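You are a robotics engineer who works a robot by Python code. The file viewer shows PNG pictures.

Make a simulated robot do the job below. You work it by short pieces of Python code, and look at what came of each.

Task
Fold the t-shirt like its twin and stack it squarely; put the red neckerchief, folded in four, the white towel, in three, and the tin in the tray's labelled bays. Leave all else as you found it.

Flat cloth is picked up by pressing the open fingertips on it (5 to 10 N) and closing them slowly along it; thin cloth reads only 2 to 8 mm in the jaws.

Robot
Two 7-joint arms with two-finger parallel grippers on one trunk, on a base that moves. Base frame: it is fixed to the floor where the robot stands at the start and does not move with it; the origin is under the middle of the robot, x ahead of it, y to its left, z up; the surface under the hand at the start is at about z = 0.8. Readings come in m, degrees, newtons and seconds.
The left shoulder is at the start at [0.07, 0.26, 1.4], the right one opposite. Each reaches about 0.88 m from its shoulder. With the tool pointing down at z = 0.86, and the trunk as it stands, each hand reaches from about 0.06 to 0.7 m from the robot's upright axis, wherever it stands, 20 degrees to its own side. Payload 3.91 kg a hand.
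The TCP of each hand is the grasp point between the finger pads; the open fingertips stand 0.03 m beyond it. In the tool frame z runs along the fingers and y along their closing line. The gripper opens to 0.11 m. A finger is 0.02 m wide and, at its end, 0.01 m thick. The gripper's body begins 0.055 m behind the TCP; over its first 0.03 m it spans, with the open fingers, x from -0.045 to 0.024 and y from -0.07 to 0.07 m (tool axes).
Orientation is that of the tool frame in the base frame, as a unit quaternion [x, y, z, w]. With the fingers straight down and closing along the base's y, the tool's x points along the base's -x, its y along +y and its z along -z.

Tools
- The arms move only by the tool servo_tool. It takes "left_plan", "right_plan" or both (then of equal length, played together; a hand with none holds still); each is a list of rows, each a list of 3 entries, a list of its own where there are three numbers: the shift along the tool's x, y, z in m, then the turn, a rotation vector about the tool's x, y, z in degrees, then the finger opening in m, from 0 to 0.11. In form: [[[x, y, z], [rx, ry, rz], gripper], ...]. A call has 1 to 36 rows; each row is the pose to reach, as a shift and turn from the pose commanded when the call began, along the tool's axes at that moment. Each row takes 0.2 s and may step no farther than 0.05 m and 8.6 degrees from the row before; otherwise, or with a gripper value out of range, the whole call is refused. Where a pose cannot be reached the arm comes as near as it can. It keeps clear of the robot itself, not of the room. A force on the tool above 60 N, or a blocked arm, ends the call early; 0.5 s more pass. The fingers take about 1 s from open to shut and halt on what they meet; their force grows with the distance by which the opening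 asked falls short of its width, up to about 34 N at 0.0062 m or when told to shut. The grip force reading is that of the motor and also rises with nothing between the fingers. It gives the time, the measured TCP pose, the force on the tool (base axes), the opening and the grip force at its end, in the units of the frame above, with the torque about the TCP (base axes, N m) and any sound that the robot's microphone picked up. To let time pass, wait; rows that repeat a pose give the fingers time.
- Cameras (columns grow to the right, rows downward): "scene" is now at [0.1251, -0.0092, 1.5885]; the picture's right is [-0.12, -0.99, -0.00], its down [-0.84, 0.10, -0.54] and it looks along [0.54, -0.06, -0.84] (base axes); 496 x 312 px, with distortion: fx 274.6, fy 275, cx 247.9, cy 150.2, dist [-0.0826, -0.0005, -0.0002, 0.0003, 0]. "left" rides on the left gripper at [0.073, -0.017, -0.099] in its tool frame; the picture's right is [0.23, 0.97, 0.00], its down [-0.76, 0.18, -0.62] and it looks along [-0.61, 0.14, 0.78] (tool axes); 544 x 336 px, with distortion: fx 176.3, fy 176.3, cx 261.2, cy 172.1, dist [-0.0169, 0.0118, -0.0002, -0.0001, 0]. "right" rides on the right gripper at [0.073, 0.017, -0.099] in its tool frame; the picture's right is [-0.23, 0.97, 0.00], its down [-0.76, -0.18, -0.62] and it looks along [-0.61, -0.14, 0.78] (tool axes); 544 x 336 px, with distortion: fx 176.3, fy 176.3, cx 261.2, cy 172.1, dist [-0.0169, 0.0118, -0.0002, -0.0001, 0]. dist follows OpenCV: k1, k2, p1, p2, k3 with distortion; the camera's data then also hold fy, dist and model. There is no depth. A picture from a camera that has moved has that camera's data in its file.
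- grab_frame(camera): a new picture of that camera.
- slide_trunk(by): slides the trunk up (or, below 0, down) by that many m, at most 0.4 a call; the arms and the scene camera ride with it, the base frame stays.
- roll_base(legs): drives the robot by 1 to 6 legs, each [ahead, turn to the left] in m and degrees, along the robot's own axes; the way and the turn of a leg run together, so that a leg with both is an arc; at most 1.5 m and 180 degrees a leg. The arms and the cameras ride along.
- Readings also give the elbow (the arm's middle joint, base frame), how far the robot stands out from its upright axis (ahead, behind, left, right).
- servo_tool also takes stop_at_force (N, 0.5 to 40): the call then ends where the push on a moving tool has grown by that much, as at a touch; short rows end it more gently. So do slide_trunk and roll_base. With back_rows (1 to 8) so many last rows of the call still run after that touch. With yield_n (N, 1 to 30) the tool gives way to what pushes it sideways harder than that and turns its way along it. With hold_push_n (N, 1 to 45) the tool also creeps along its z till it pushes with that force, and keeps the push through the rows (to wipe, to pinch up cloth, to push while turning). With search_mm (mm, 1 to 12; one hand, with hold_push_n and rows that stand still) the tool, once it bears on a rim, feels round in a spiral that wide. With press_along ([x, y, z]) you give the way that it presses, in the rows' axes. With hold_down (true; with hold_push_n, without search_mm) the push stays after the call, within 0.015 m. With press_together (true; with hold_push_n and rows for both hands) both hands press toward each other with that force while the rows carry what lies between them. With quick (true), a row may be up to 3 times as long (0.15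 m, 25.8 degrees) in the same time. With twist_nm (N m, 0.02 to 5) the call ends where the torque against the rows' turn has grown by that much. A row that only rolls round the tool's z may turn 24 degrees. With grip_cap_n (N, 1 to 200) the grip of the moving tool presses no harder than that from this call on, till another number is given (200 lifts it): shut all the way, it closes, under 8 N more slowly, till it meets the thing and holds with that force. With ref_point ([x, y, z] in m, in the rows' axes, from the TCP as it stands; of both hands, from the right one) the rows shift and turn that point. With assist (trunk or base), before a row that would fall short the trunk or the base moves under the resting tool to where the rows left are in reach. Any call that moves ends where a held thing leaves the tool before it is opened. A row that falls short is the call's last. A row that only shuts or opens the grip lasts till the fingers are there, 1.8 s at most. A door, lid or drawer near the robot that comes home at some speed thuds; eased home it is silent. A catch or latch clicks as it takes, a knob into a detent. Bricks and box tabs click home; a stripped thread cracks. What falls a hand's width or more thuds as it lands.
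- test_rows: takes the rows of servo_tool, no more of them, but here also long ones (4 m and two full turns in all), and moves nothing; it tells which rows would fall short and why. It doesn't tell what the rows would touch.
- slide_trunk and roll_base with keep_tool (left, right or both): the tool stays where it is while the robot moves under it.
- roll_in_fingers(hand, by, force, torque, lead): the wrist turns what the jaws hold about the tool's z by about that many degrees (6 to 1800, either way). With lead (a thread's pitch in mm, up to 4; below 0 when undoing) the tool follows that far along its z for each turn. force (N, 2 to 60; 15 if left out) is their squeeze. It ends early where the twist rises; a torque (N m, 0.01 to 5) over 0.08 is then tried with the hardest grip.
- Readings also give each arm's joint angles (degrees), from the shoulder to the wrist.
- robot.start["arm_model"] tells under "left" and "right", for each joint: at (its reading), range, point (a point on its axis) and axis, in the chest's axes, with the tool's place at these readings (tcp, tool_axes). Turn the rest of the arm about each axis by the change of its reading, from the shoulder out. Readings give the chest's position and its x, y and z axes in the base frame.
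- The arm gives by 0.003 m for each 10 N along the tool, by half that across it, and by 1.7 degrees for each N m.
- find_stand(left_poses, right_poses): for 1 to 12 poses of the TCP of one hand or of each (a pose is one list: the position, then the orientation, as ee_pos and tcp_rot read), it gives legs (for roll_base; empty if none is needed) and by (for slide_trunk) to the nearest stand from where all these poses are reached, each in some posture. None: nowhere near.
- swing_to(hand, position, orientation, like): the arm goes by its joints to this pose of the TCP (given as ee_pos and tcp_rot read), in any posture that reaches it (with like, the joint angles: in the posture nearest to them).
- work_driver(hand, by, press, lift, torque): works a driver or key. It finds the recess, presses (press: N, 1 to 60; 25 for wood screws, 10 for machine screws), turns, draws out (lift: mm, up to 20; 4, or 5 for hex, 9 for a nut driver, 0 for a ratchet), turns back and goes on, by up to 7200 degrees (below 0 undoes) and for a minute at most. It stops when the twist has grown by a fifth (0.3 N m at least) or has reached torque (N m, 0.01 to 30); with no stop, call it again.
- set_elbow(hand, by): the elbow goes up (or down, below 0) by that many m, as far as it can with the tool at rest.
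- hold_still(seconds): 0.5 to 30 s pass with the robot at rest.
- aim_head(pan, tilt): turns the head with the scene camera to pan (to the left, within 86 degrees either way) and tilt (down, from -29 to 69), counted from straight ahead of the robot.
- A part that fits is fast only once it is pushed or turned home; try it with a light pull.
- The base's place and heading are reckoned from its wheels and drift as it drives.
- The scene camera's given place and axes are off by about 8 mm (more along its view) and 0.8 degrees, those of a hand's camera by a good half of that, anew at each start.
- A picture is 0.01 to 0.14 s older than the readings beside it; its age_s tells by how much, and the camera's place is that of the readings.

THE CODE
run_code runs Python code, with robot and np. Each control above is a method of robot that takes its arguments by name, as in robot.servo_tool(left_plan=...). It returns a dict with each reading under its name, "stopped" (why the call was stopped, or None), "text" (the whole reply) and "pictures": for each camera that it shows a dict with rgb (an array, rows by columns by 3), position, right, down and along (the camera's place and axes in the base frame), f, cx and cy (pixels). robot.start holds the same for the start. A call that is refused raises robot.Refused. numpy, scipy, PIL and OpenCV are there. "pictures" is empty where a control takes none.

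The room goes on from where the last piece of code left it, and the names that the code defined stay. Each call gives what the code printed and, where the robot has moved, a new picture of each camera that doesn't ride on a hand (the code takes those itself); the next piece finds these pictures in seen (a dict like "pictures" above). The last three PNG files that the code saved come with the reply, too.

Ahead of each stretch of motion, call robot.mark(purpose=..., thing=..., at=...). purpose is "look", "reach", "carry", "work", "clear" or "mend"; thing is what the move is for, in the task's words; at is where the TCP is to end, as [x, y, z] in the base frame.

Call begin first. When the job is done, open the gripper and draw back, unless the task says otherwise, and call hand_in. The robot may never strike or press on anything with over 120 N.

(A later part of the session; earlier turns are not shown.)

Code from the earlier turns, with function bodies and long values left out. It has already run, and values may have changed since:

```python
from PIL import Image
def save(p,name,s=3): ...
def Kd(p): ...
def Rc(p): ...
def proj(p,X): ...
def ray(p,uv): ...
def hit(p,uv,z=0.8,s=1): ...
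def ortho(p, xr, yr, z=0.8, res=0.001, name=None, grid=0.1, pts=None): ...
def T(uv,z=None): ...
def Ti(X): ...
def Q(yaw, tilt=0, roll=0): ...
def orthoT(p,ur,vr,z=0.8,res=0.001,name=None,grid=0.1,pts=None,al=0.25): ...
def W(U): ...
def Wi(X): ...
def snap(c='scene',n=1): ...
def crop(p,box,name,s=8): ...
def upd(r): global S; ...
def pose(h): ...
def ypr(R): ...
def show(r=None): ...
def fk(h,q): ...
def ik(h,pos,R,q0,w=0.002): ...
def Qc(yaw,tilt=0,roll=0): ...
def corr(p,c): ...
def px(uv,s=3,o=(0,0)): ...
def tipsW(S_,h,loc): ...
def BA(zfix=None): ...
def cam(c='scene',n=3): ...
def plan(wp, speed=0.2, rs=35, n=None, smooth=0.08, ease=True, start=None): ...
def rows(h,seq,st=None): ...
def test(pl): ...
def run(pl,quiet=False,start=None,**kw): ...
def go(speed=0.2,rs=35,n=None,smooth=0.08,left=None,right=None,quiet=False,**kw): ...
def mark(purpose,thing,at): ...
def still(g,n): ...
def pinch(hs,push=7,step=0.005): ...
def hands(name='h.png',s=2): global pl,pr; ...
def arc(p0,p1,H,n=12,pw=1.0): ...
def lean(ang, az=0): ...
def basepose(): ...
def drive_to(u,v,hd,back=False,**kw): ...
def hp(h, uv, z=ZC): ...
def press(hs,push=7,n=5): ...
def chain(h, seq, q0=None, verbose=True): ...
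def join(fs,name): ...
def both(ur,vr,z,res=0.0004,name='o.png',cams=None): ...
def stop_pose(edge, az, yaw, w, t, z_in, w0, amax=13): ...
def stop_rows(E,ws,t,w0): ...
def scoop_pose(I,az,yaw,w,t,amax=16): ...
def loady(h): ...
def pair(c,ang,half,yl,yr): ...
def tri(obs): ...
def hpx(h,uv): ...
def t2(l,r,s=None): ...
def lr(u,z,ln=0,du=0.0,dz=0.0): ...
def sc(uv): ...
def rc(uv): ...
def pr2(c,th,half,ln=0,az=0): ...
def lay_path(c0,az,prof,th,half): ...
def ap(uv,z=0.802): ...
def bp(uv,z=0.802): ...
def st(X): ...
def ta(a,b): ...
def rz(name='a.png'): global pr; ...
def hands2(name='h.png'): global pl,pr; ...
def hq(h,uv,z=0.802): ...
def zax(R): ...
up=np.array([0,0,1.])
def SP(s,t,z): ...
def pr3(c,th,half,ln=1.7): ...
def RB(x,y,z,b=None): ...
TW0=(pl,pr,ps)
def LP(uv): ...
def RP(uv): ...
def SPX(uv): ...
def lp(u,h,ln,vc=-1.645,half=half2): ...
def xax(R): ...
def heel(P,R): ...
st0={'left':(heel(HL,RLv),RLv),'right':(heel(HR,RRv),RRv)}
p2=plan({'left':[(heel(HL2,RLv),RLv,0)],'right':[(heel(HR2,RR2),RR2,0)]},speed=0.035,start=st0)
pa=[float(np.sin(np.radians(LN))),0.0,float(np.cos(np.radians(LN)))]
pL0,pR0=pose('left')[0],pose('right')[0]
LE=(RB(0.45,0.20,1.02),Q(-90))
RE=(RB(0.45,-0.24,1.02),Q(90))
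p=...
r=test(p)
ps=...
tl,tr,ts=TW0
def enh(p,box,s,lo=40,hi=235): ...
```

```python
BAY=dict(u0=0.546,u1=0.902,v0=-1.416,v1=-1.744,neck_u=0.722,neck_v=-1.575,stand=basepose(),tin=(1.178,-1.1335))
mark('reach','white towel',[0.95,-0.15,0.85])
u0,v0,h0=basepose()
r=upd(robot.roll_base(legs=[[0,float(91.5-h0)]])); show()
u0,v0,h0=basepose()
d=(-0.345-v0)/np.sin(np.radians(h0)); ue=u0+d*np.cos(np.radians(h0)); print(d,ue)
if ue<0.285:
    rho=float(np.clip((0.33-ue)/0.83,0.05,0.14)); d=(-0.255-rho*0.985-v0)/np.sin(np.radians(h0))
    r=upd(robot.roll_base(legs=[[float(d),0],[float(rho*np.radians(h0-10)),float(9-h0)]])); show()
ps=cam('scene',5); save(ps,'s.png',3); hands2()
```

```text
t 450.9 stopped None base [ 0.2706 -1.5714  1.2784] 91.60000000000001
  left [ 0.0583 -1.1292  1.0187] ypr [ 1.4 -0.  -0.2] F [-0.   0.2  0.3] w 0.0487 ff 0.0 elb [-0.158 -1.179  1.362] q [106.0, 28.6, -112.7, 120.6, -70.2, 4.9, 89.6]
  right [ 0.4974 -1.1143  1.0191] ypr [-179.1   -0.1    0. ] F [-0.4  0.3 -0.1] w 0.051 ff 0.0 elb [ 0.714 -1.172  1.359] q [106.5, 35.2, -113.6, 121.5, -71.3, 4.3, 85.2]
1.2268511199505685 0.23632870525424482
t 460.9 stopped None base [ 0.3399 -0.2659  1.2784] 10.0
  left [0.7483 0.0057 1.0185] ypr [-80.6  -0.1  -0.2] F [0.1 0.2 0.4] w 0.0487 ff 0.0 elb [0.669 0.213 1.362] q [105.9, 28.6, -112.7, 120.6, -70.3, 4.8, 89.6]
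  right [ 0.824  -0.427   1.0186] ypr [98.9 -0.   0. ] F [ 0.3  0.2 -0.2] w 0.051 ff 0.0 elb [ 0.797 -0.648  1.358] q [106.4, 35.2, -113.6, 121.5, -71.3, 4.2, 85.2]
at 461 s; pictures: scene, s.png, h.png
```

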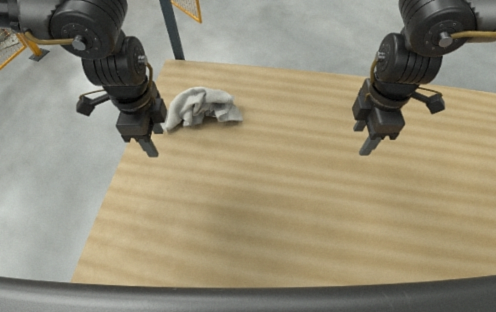

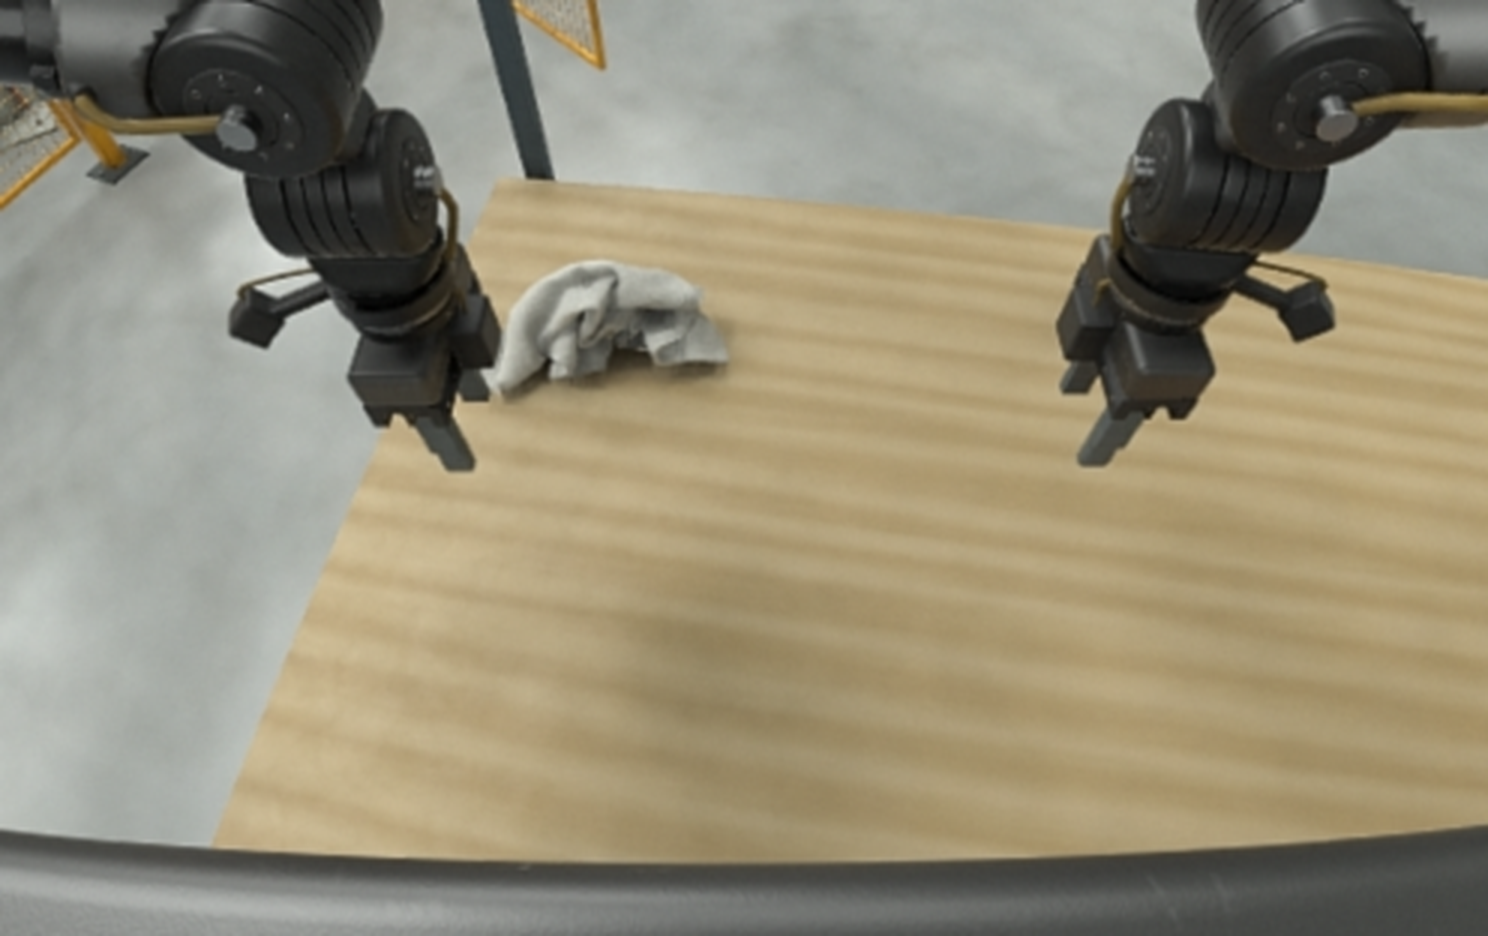

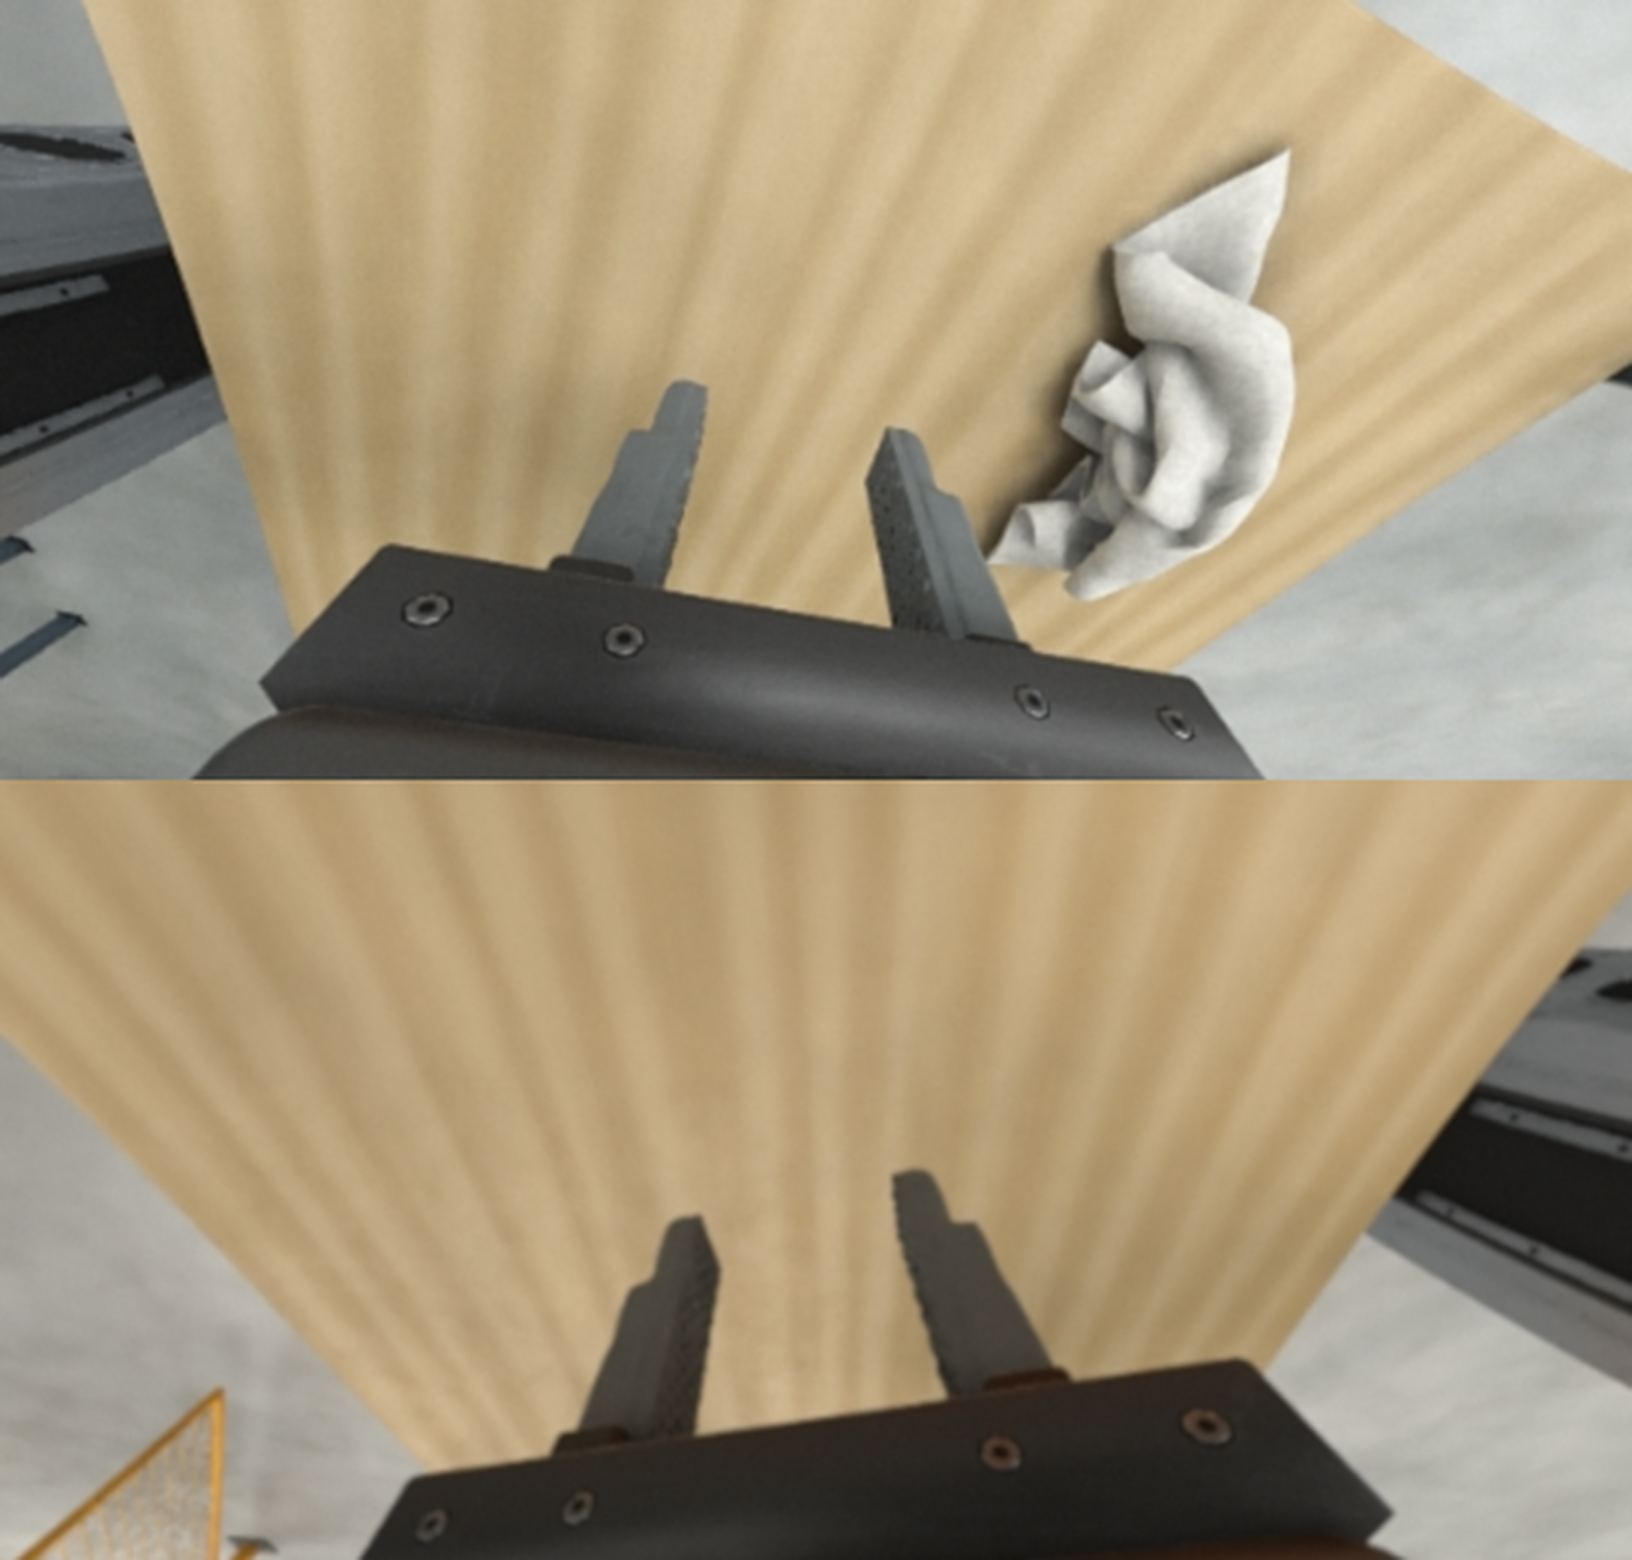

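```python
ps=cam('scene',10); pl=cam('left',10)
print('table far-left corner',Wi(hit(ps,[(497,180),(215,845),(1100,229),(1480,279)],z=0.8,s=3)))
print('old',Wi(hit(ts,[(375,715),(790,860),(1480,330),(1000,215)],z=0.8,s=3)))
enh(ps,(150,78,255,140),14,30,220).save('a.png'); enh(pl,(320,40,445,210),7).save('b.png')
```

```text
table far-left corner [[ 1.2224  0.2011  0.8   ]
 [ 0.4538  0.1781  0.8   ]
 [ 1.2534 -0.5341  0.8   ]
 [ 1.2652 -1.0083  0.8   ]]
old [[ 0.4046  0.1604  0.8   ]
 [ 0.4077 -0.2312  0.8   ]
 [ 1.2297 -0.9114  0.8   ]
 [ 1.2265 -0.2831  0.8   ]]
at 461 s; pictures: a.png, b.png
```

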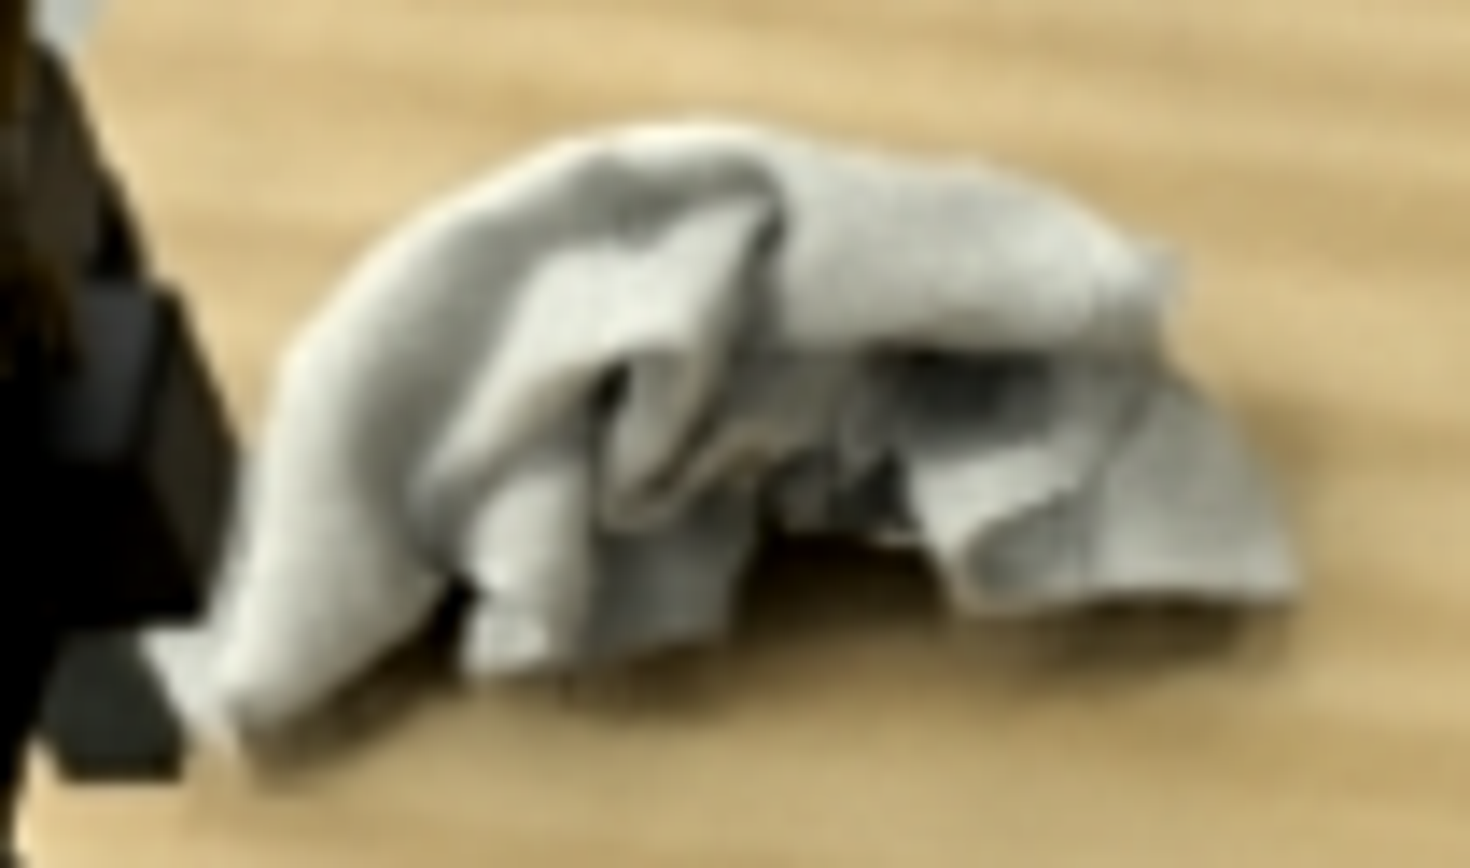

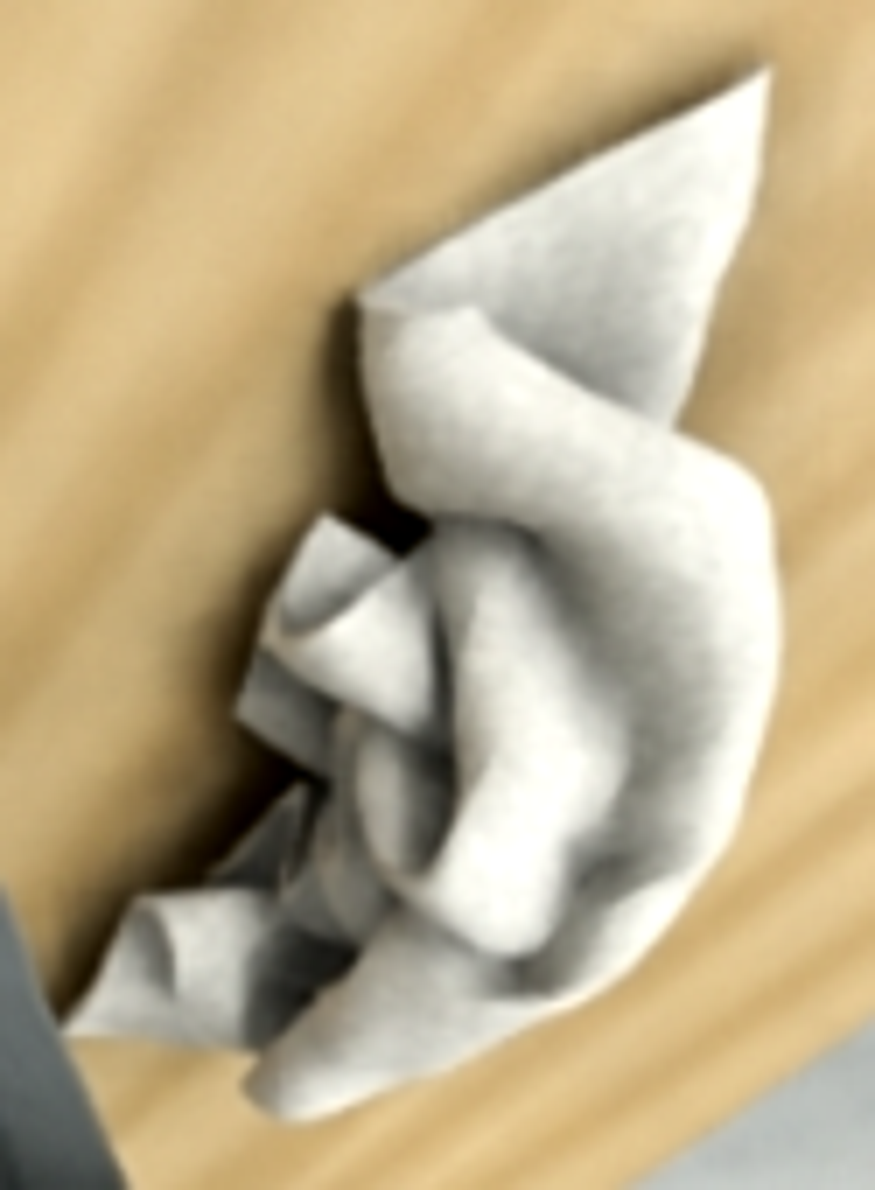

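```python
def EP(p,box,s,uv): return (p,(np.array(uv,float)+0.5)/s-0.5+np.array(box[:2]))
sa=lambda uv:EP(ps,(150,78),14,uv); lb=lambda uv:EP(pl,(320,40),7,uv)
print('T4',tri([sa((468,670)),lb((325,515))]))
print('T5',tri([sa((725,635)),lb((237,712))]))
print('T2',tri([sa((1300,595)),lb((60,1035))]))
print('T2 loop',tri([sa((965,605)),lb((135,895))]))
print('fold near T1',tri([sa((238,765)),lb((357,295))]))
print('T1 z=.805',Wi(hit(pl,[lb((770,65))[1]],z=0.805,s=1)),Wi(hit(pl,[lb((770,65))[1]],z=0.815,s=1)))
ol=lambda uv:EP(tl,(345,40),7,uv); orr=lambda uv:EP(tr,(45,80),8,uv)
print('old T1',tri([ol((1112,77)),orr((965,972))]))
print('old T2',tri([ol((78,975)),orr((430,78))]))
print('old T4',tri([ol((515,478)),orr((915,730))]))
print('old T5',tri([ol((362,675)),orr((780,572))]))
print('old fold',tri([ol((638,243)),orr((1045,832))]))
print('old T3',Wi(hit(tr,[orr((78,290))[1]],z=0.805,s=1)),Wi(hit(tr,[orr((78,290))[1]],z=0.82,s=1)),'new',Wi(hit(ps,[sa((1180,245))[1]],z=0.805,s=1)),Wi(hit(ps,[sa((1180,245))[1]],z=0.82,s=1)))
```

```text
T4 (array([0.9339, 0.0421, 0.8018]), [0.0, 0.0])
T5 (array([ 0.9517, -0.0119,  0.8023]), [0.0001, 0.0001])
T2 (array([ 0.9808, -0.1357,  0.804 ]), [0.0007, 0.0007])
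T2 loop (array([ 0.953 , -0.0679,  0.821 ]), [0.001, 0.001])
fold near T1 (array([0.9029, 0.0852, 0.8007]), [0.001, 0.001])
T1 z=.805 [[0.9476 0.1503 0.805 ]] [[0.9402 0.1479 0.815 ]]
old T1 (array([0.9332, 0.1239, 0.8039]), [0.0018, 0.0018])
old T2 (array([ 0.9698, -0.1633,  0.7969]), [0.0005, 0.0005])
old T4 (array([0.9216, 0.0182, 0.7972]), [0.0009, 0.0009])
old T5 (array([ 0.9414, -0.0377,  0.7977]), [0.0008, 0.0008])
old fold (array([0.8962, 0.0655, 0.7905]), [0.0005, 0.0005])
old T3 [[ 1.0665 -0.1111  0.805 ]] [[ 1.0492 -0.1187  0.82  ]] new [[ 1.0795 -0.0892  0.805 ]] [[ 1.0656 -0.0927  0.82  ]]
at 461 s; pictures: none, as the robot has not moved
```

```python
RLh=lean(12,0)*Q(-100); RRh=lean(12,10)*Q(80)
PLh=np.array([0.925,0.135,0.93]); PRh=np.array([0.97,-0.15,0.93])
p=plan({'left':[(PLh,RLh,0.05)],'right':[(PRh,RRh,0.05)]},speed=0.2)
r=test(p)
if 'every row' in r['text']:
    mark('reach','white towel',[0.98,-0.13,0.835])
    run(p); hands2()
```

```text
test 11 every row is in reach
t 463.6 stopped None base [ 0.3397 -0.2654  1.2786] 10.0
  left [0.9247 0.1351 0.9296] ypr [-100.    -2.2   11.8] F [-0.   0.2  0.5] w 0.0487 ff 0.0 elb [0.675 0.221 1.293] q [95.1, 29.2, -122.3, 76.6, -52.4, 3.3, 30.0]
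  right [ 0.9696 -0.1494  0.9297] ypr [ 80.7   3.9 -11.2] F [ 0.2  0.  -0.1] w 0.051 ff 0.2 elb [ 0.796 -0.349  1.263] q [89.8, -11.2, -117.4, 49.9, -63.2, 6.3, 84.9]
   ["left joints allow a turn about the tool's z of: [210.0, -160.0]", "right joints allow a turn about the tool's z of: [240.0, -280.0]"]
at 464 s; pictures: scene, h.png
```

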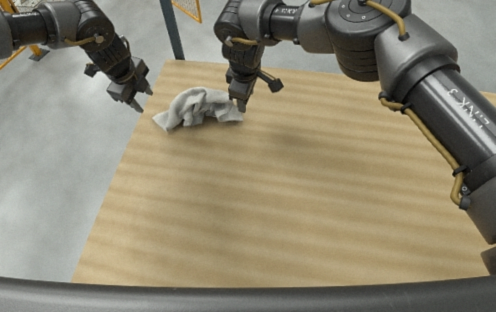

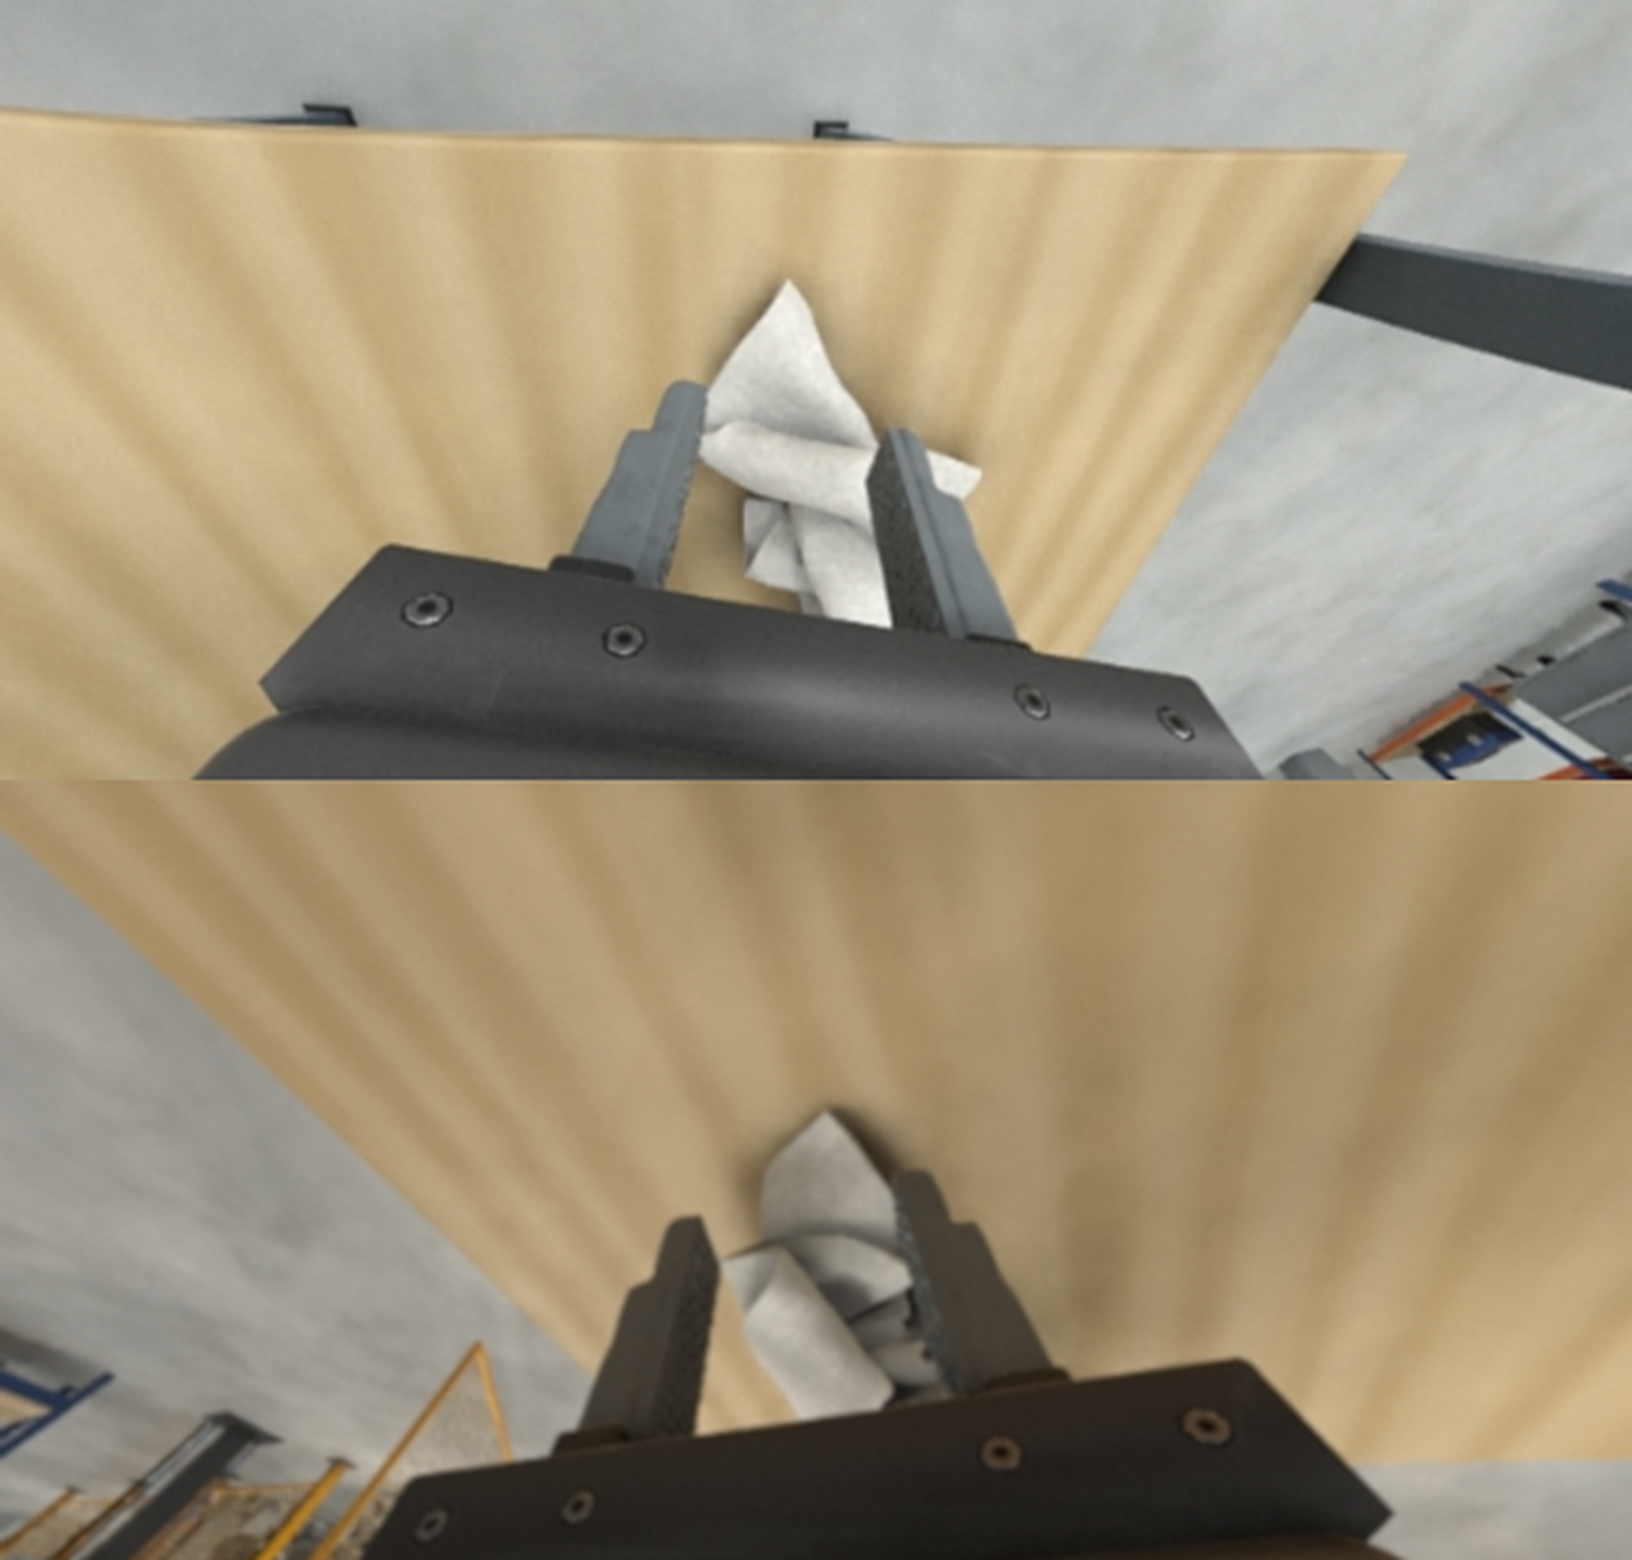

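```python
pl=cam('left',10); pr=cam('right',10); ps=cam('scene',10)
enh(pl,(215,85,340,215),9,60,250).save('a.png'); enh(pr,(225,100,330,220),10,20,190).save('b.png'); enh(ps,(145,78,255,140),14,30,220).save('c.png')
print('T6',hq('left',[(980,470)],0.803),hq('left',[(980,470)],0.815),'T1',hq('left',[(788,281)],0.804),'T2',hq('right',[(827,1110)],0.804),'T3',hq('right',[(722,1258)],0.804))
```

```text
T6 [[1.0674 0.0503 0.803 ]] [[1.0583 0.0589 0.815 ]] T1 [[0.949  0.1517 0.804 ]] T2 [[ 0.9854 -0.1401  0.804 ]] T3 [[ 1.0701 -0.0786  0.804 ]]
at 464 s; pictures: a.png, b.png, c.png
```

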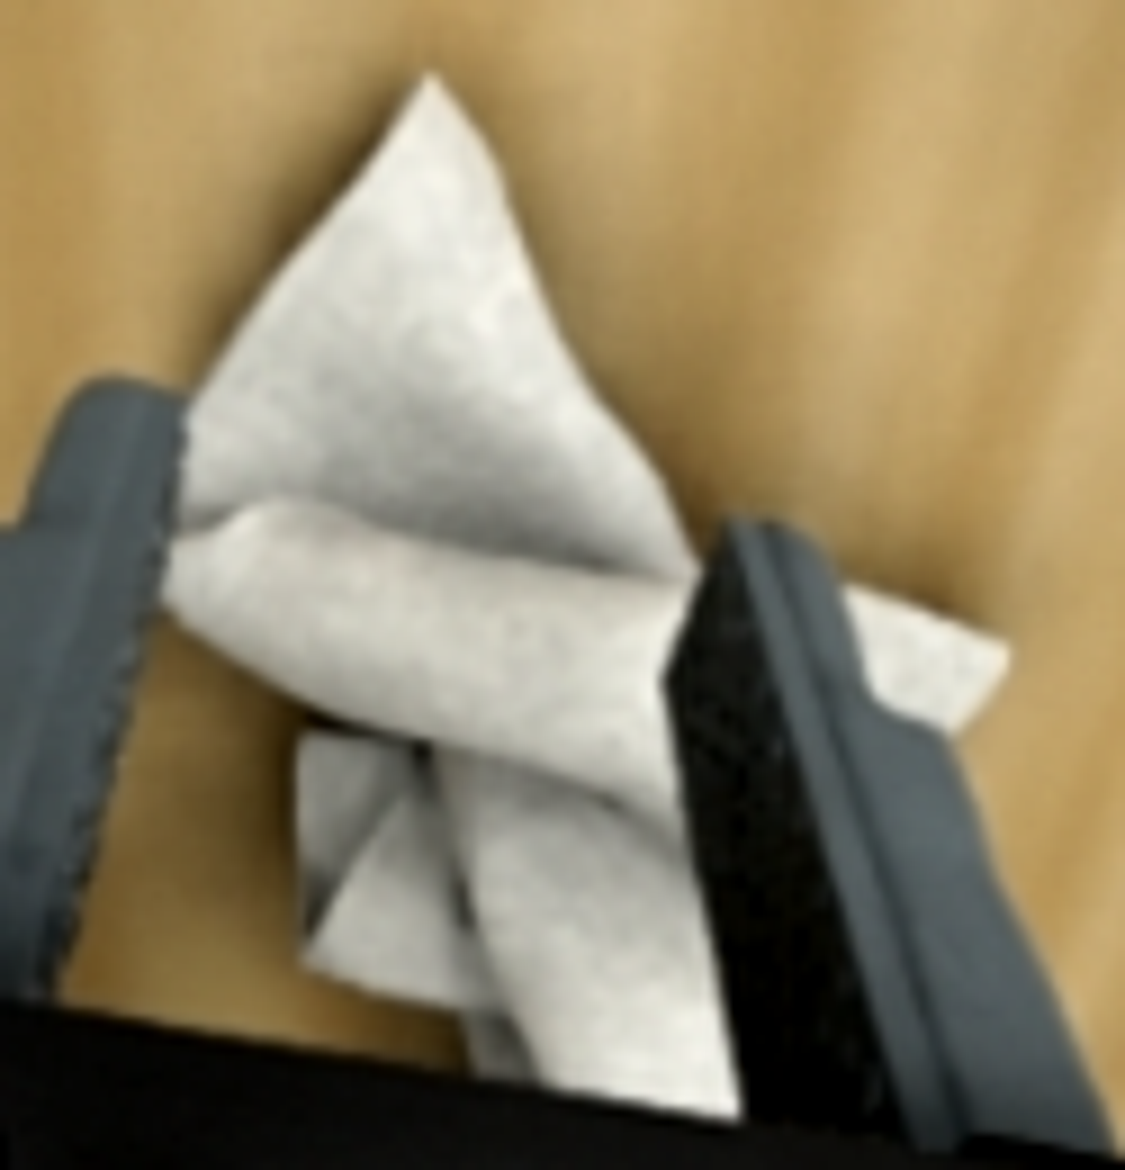

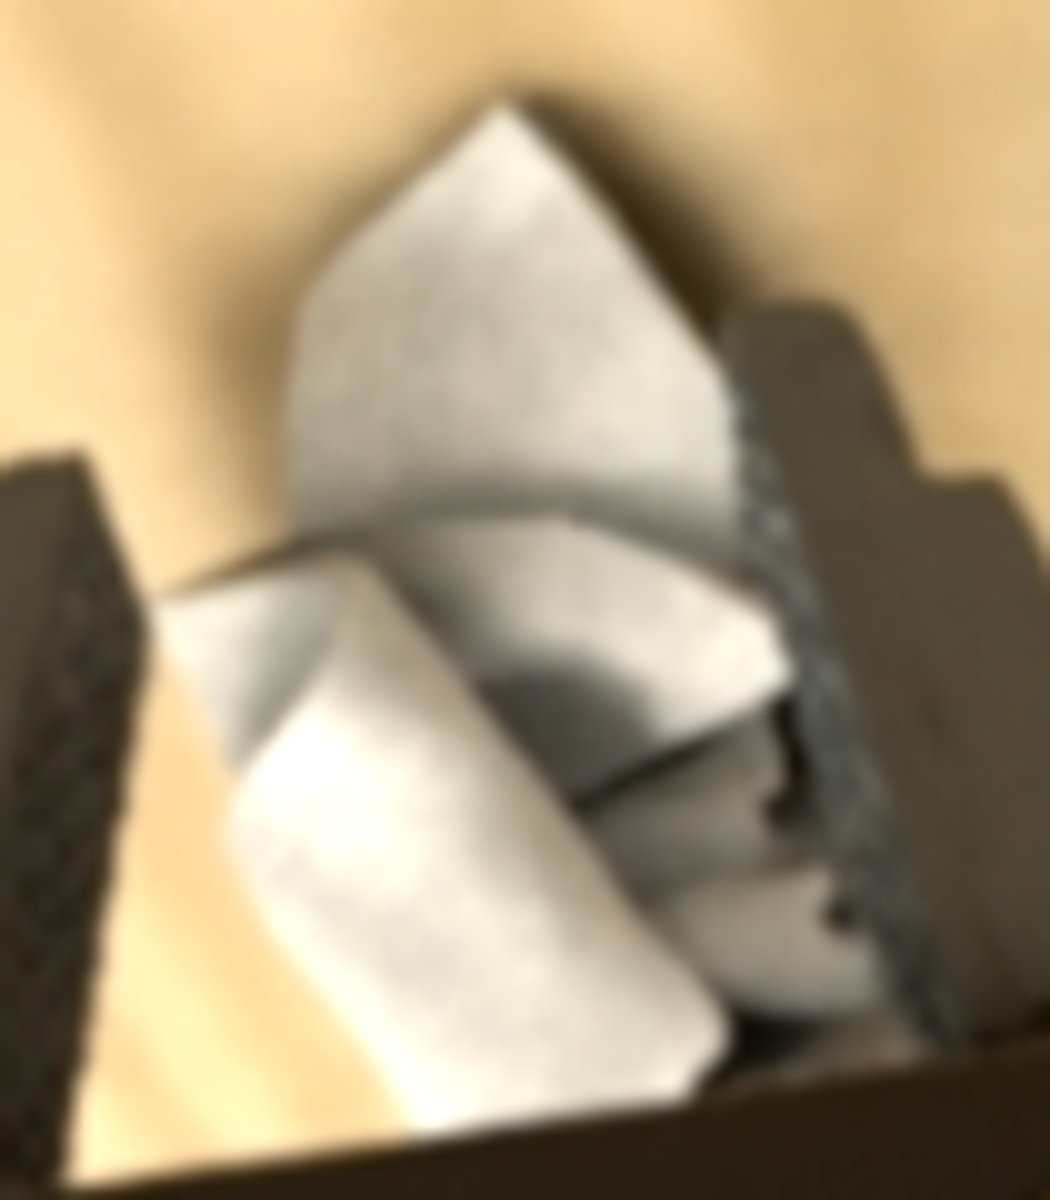

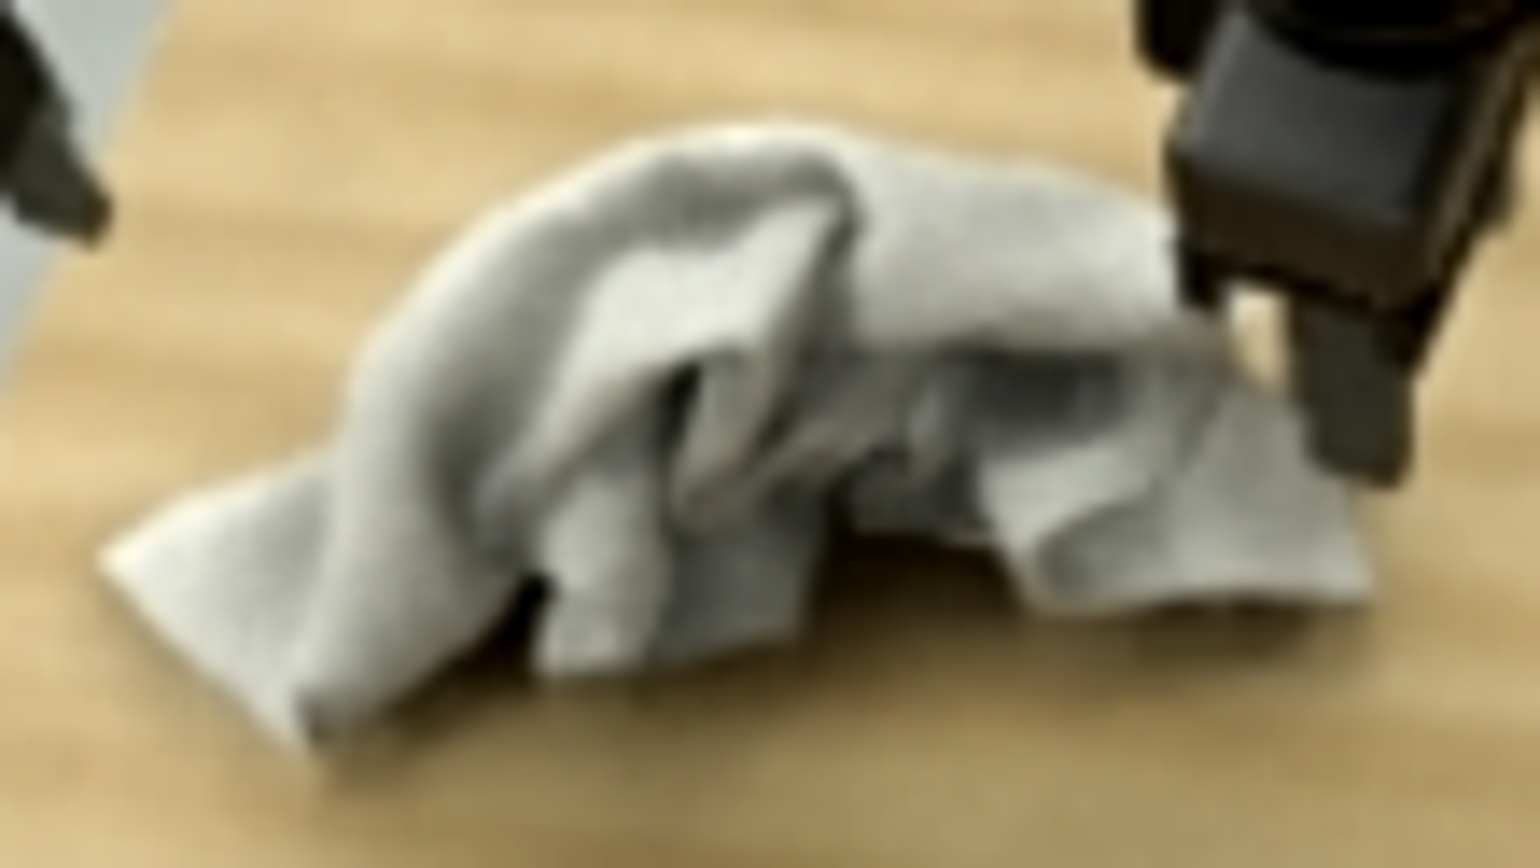

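```python
print(hq('left',[(788,281),(710,392),(812,315),(832,375),(872,432)],0.803)); print(hq('right',[(827,1110),(768,1168),(760,1220),(893,1185)],0.804))
RLg=lean(4,-84)*Q(-84); RRg=lean(25,74)*Q(74)
HL=np.array([0.950,0.130,0.8015]); HR=np.array([0.987,-0.119,0.802])
PLg=heel(HL,RLg); PRg=heel(HR,RRg)
p=plan({'left':[(PLg+up*0.03,RLg,0.068),(PLg,RLg,0.068)],'right':[(PRg+up*0.03,RRg,0.075),(PRg,RRg,0.075)]},speed=0.09)
r=test(p)
if 'every row' in r['text']:
    run(p); hands2()
```

```text
[[0.9493 0.1514 0.803 ]
 [0.9163 0.1041 0.803 ]
 [0.9606 0.1377 0.803 ]
 [0.9727 0.1103 0.803 ]
 [0.9975 0.0788 0.803 ]]
[[ 0.9854 -0.1401  0.804 ]
 [ 1.0214 -0.1224  0.804 ]
 [ 1.038  -0.0962  0.804 ]
 [ 0.9691 -0.0969  0.804 ]]
test 8 every row is in reach
t 465.8 stopped None base [ 0.3395 -0.2652  1.2786] 10.0
  left [0.9512 0.1219 0.833 ] ypr [-84.    4.1  -0.1] F [-0.1 -0.2  1.1] w 0.0668 ff 0.2 elb [0.72  0.1   1.188] q [79.1, 9.0, -129.4, 29.6, -54.8, 31.6, 30.3]
  right [ 0.9869 -0.1228  0.8339] ypr [73.6 25.   0.1] F [0.5 0.2 0. ] w 0.076 ff 0.2 elb [ 0.791 -0.379  1.168] q [74.5, -6.6, -111.9, 36.5, -41.1, 12.6, 77.6]
   ["left joints allow a turn about the tool's z of: [220.0, -150.0]", "right joints allow a turn about the tool's z of: [190.0, -280.0]"]
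at 466 s; pictures: scene, h.png
```

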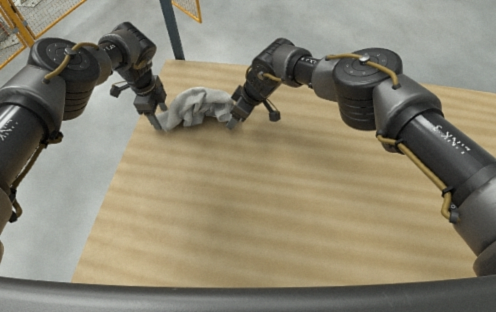

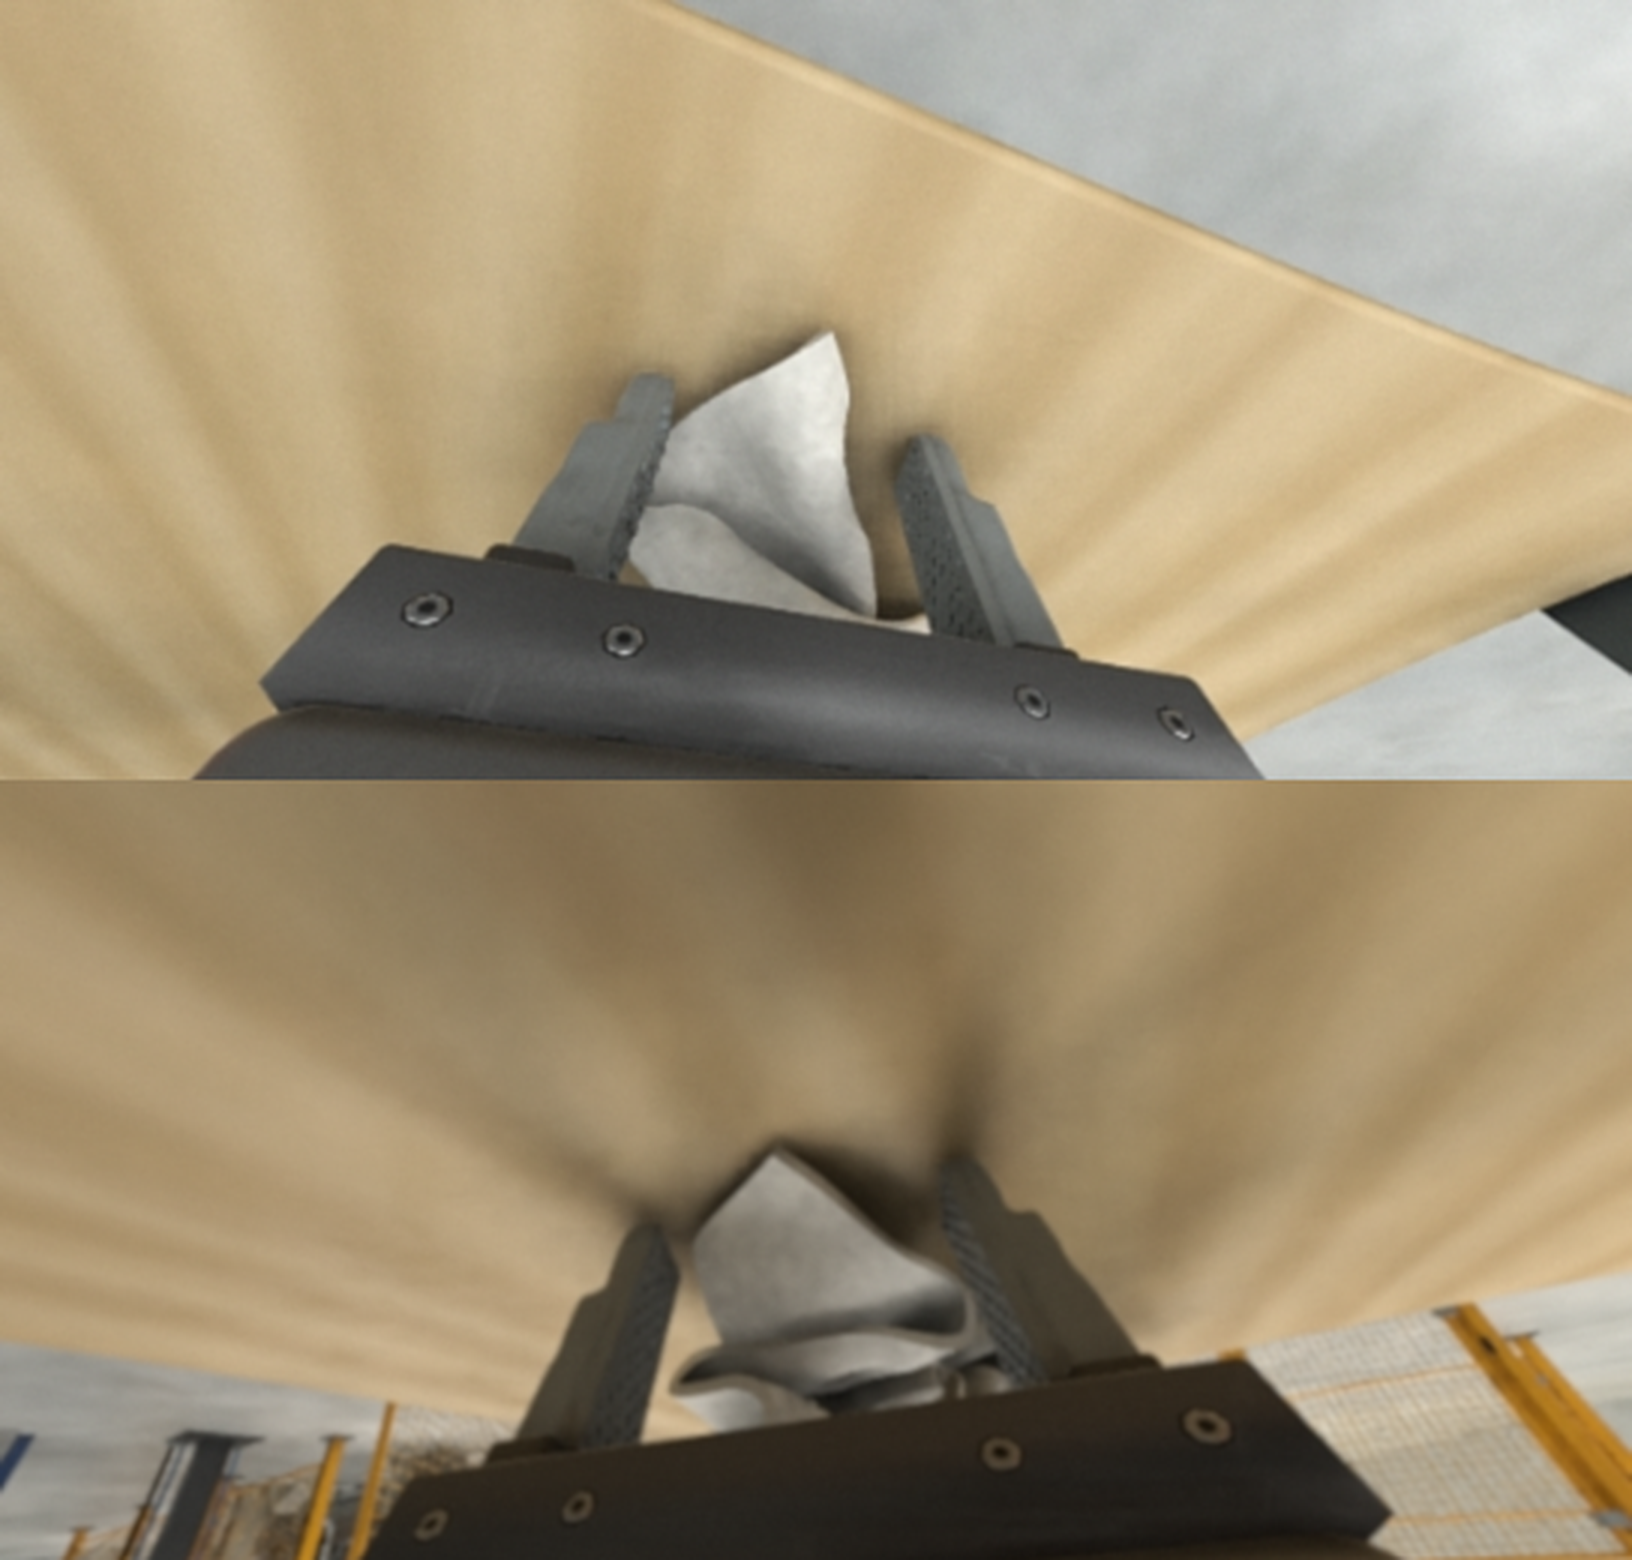

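```python
n=11
PRg2=PRg-up*0.0008
run({'left':[(PLg,RLg,0.068*(1-(i+1)/n)) for i in range(n)]+[(PLg,RLg,0)],'right':[(PRg2,RRg,0.075*(1-(i+1)/n)) for i in range(n)]+[(PRg2,RRg,0)]})
hands2()
```

```text
t 482.0 stopped None base [ 0.3394 -0.2655  1.2777] 10.0
  left [0.9509 0.1225 0.8322] ypr [-83.9   4.2  -0.2] F [-0.1  0.1  2.9] w 0.0048 ff 33.9 elb [0.72  0.103 1.19 ] q [79.7, 9.4, -130.9, 31.3, -53.0, 32.2, 32.3]
  right [ 0.9858 -0.1225  0.8327] ypr [74.2 25.1 -0.1] F [0.4 0.3 0. ] w 0.008 ff 8.3 elb [ 0.791 -0.379  1.167] q [74.5, -6.5, -111.9, 36.7, -41.0, 12.5, 77.2]
   ["left joints allow a turn about the tool's z of: [220.0, -150.0]", "right joints allow a turn about the tool's z of: [190.0, -280.0]"]
at 482 s; pictures: scene, h.png
```

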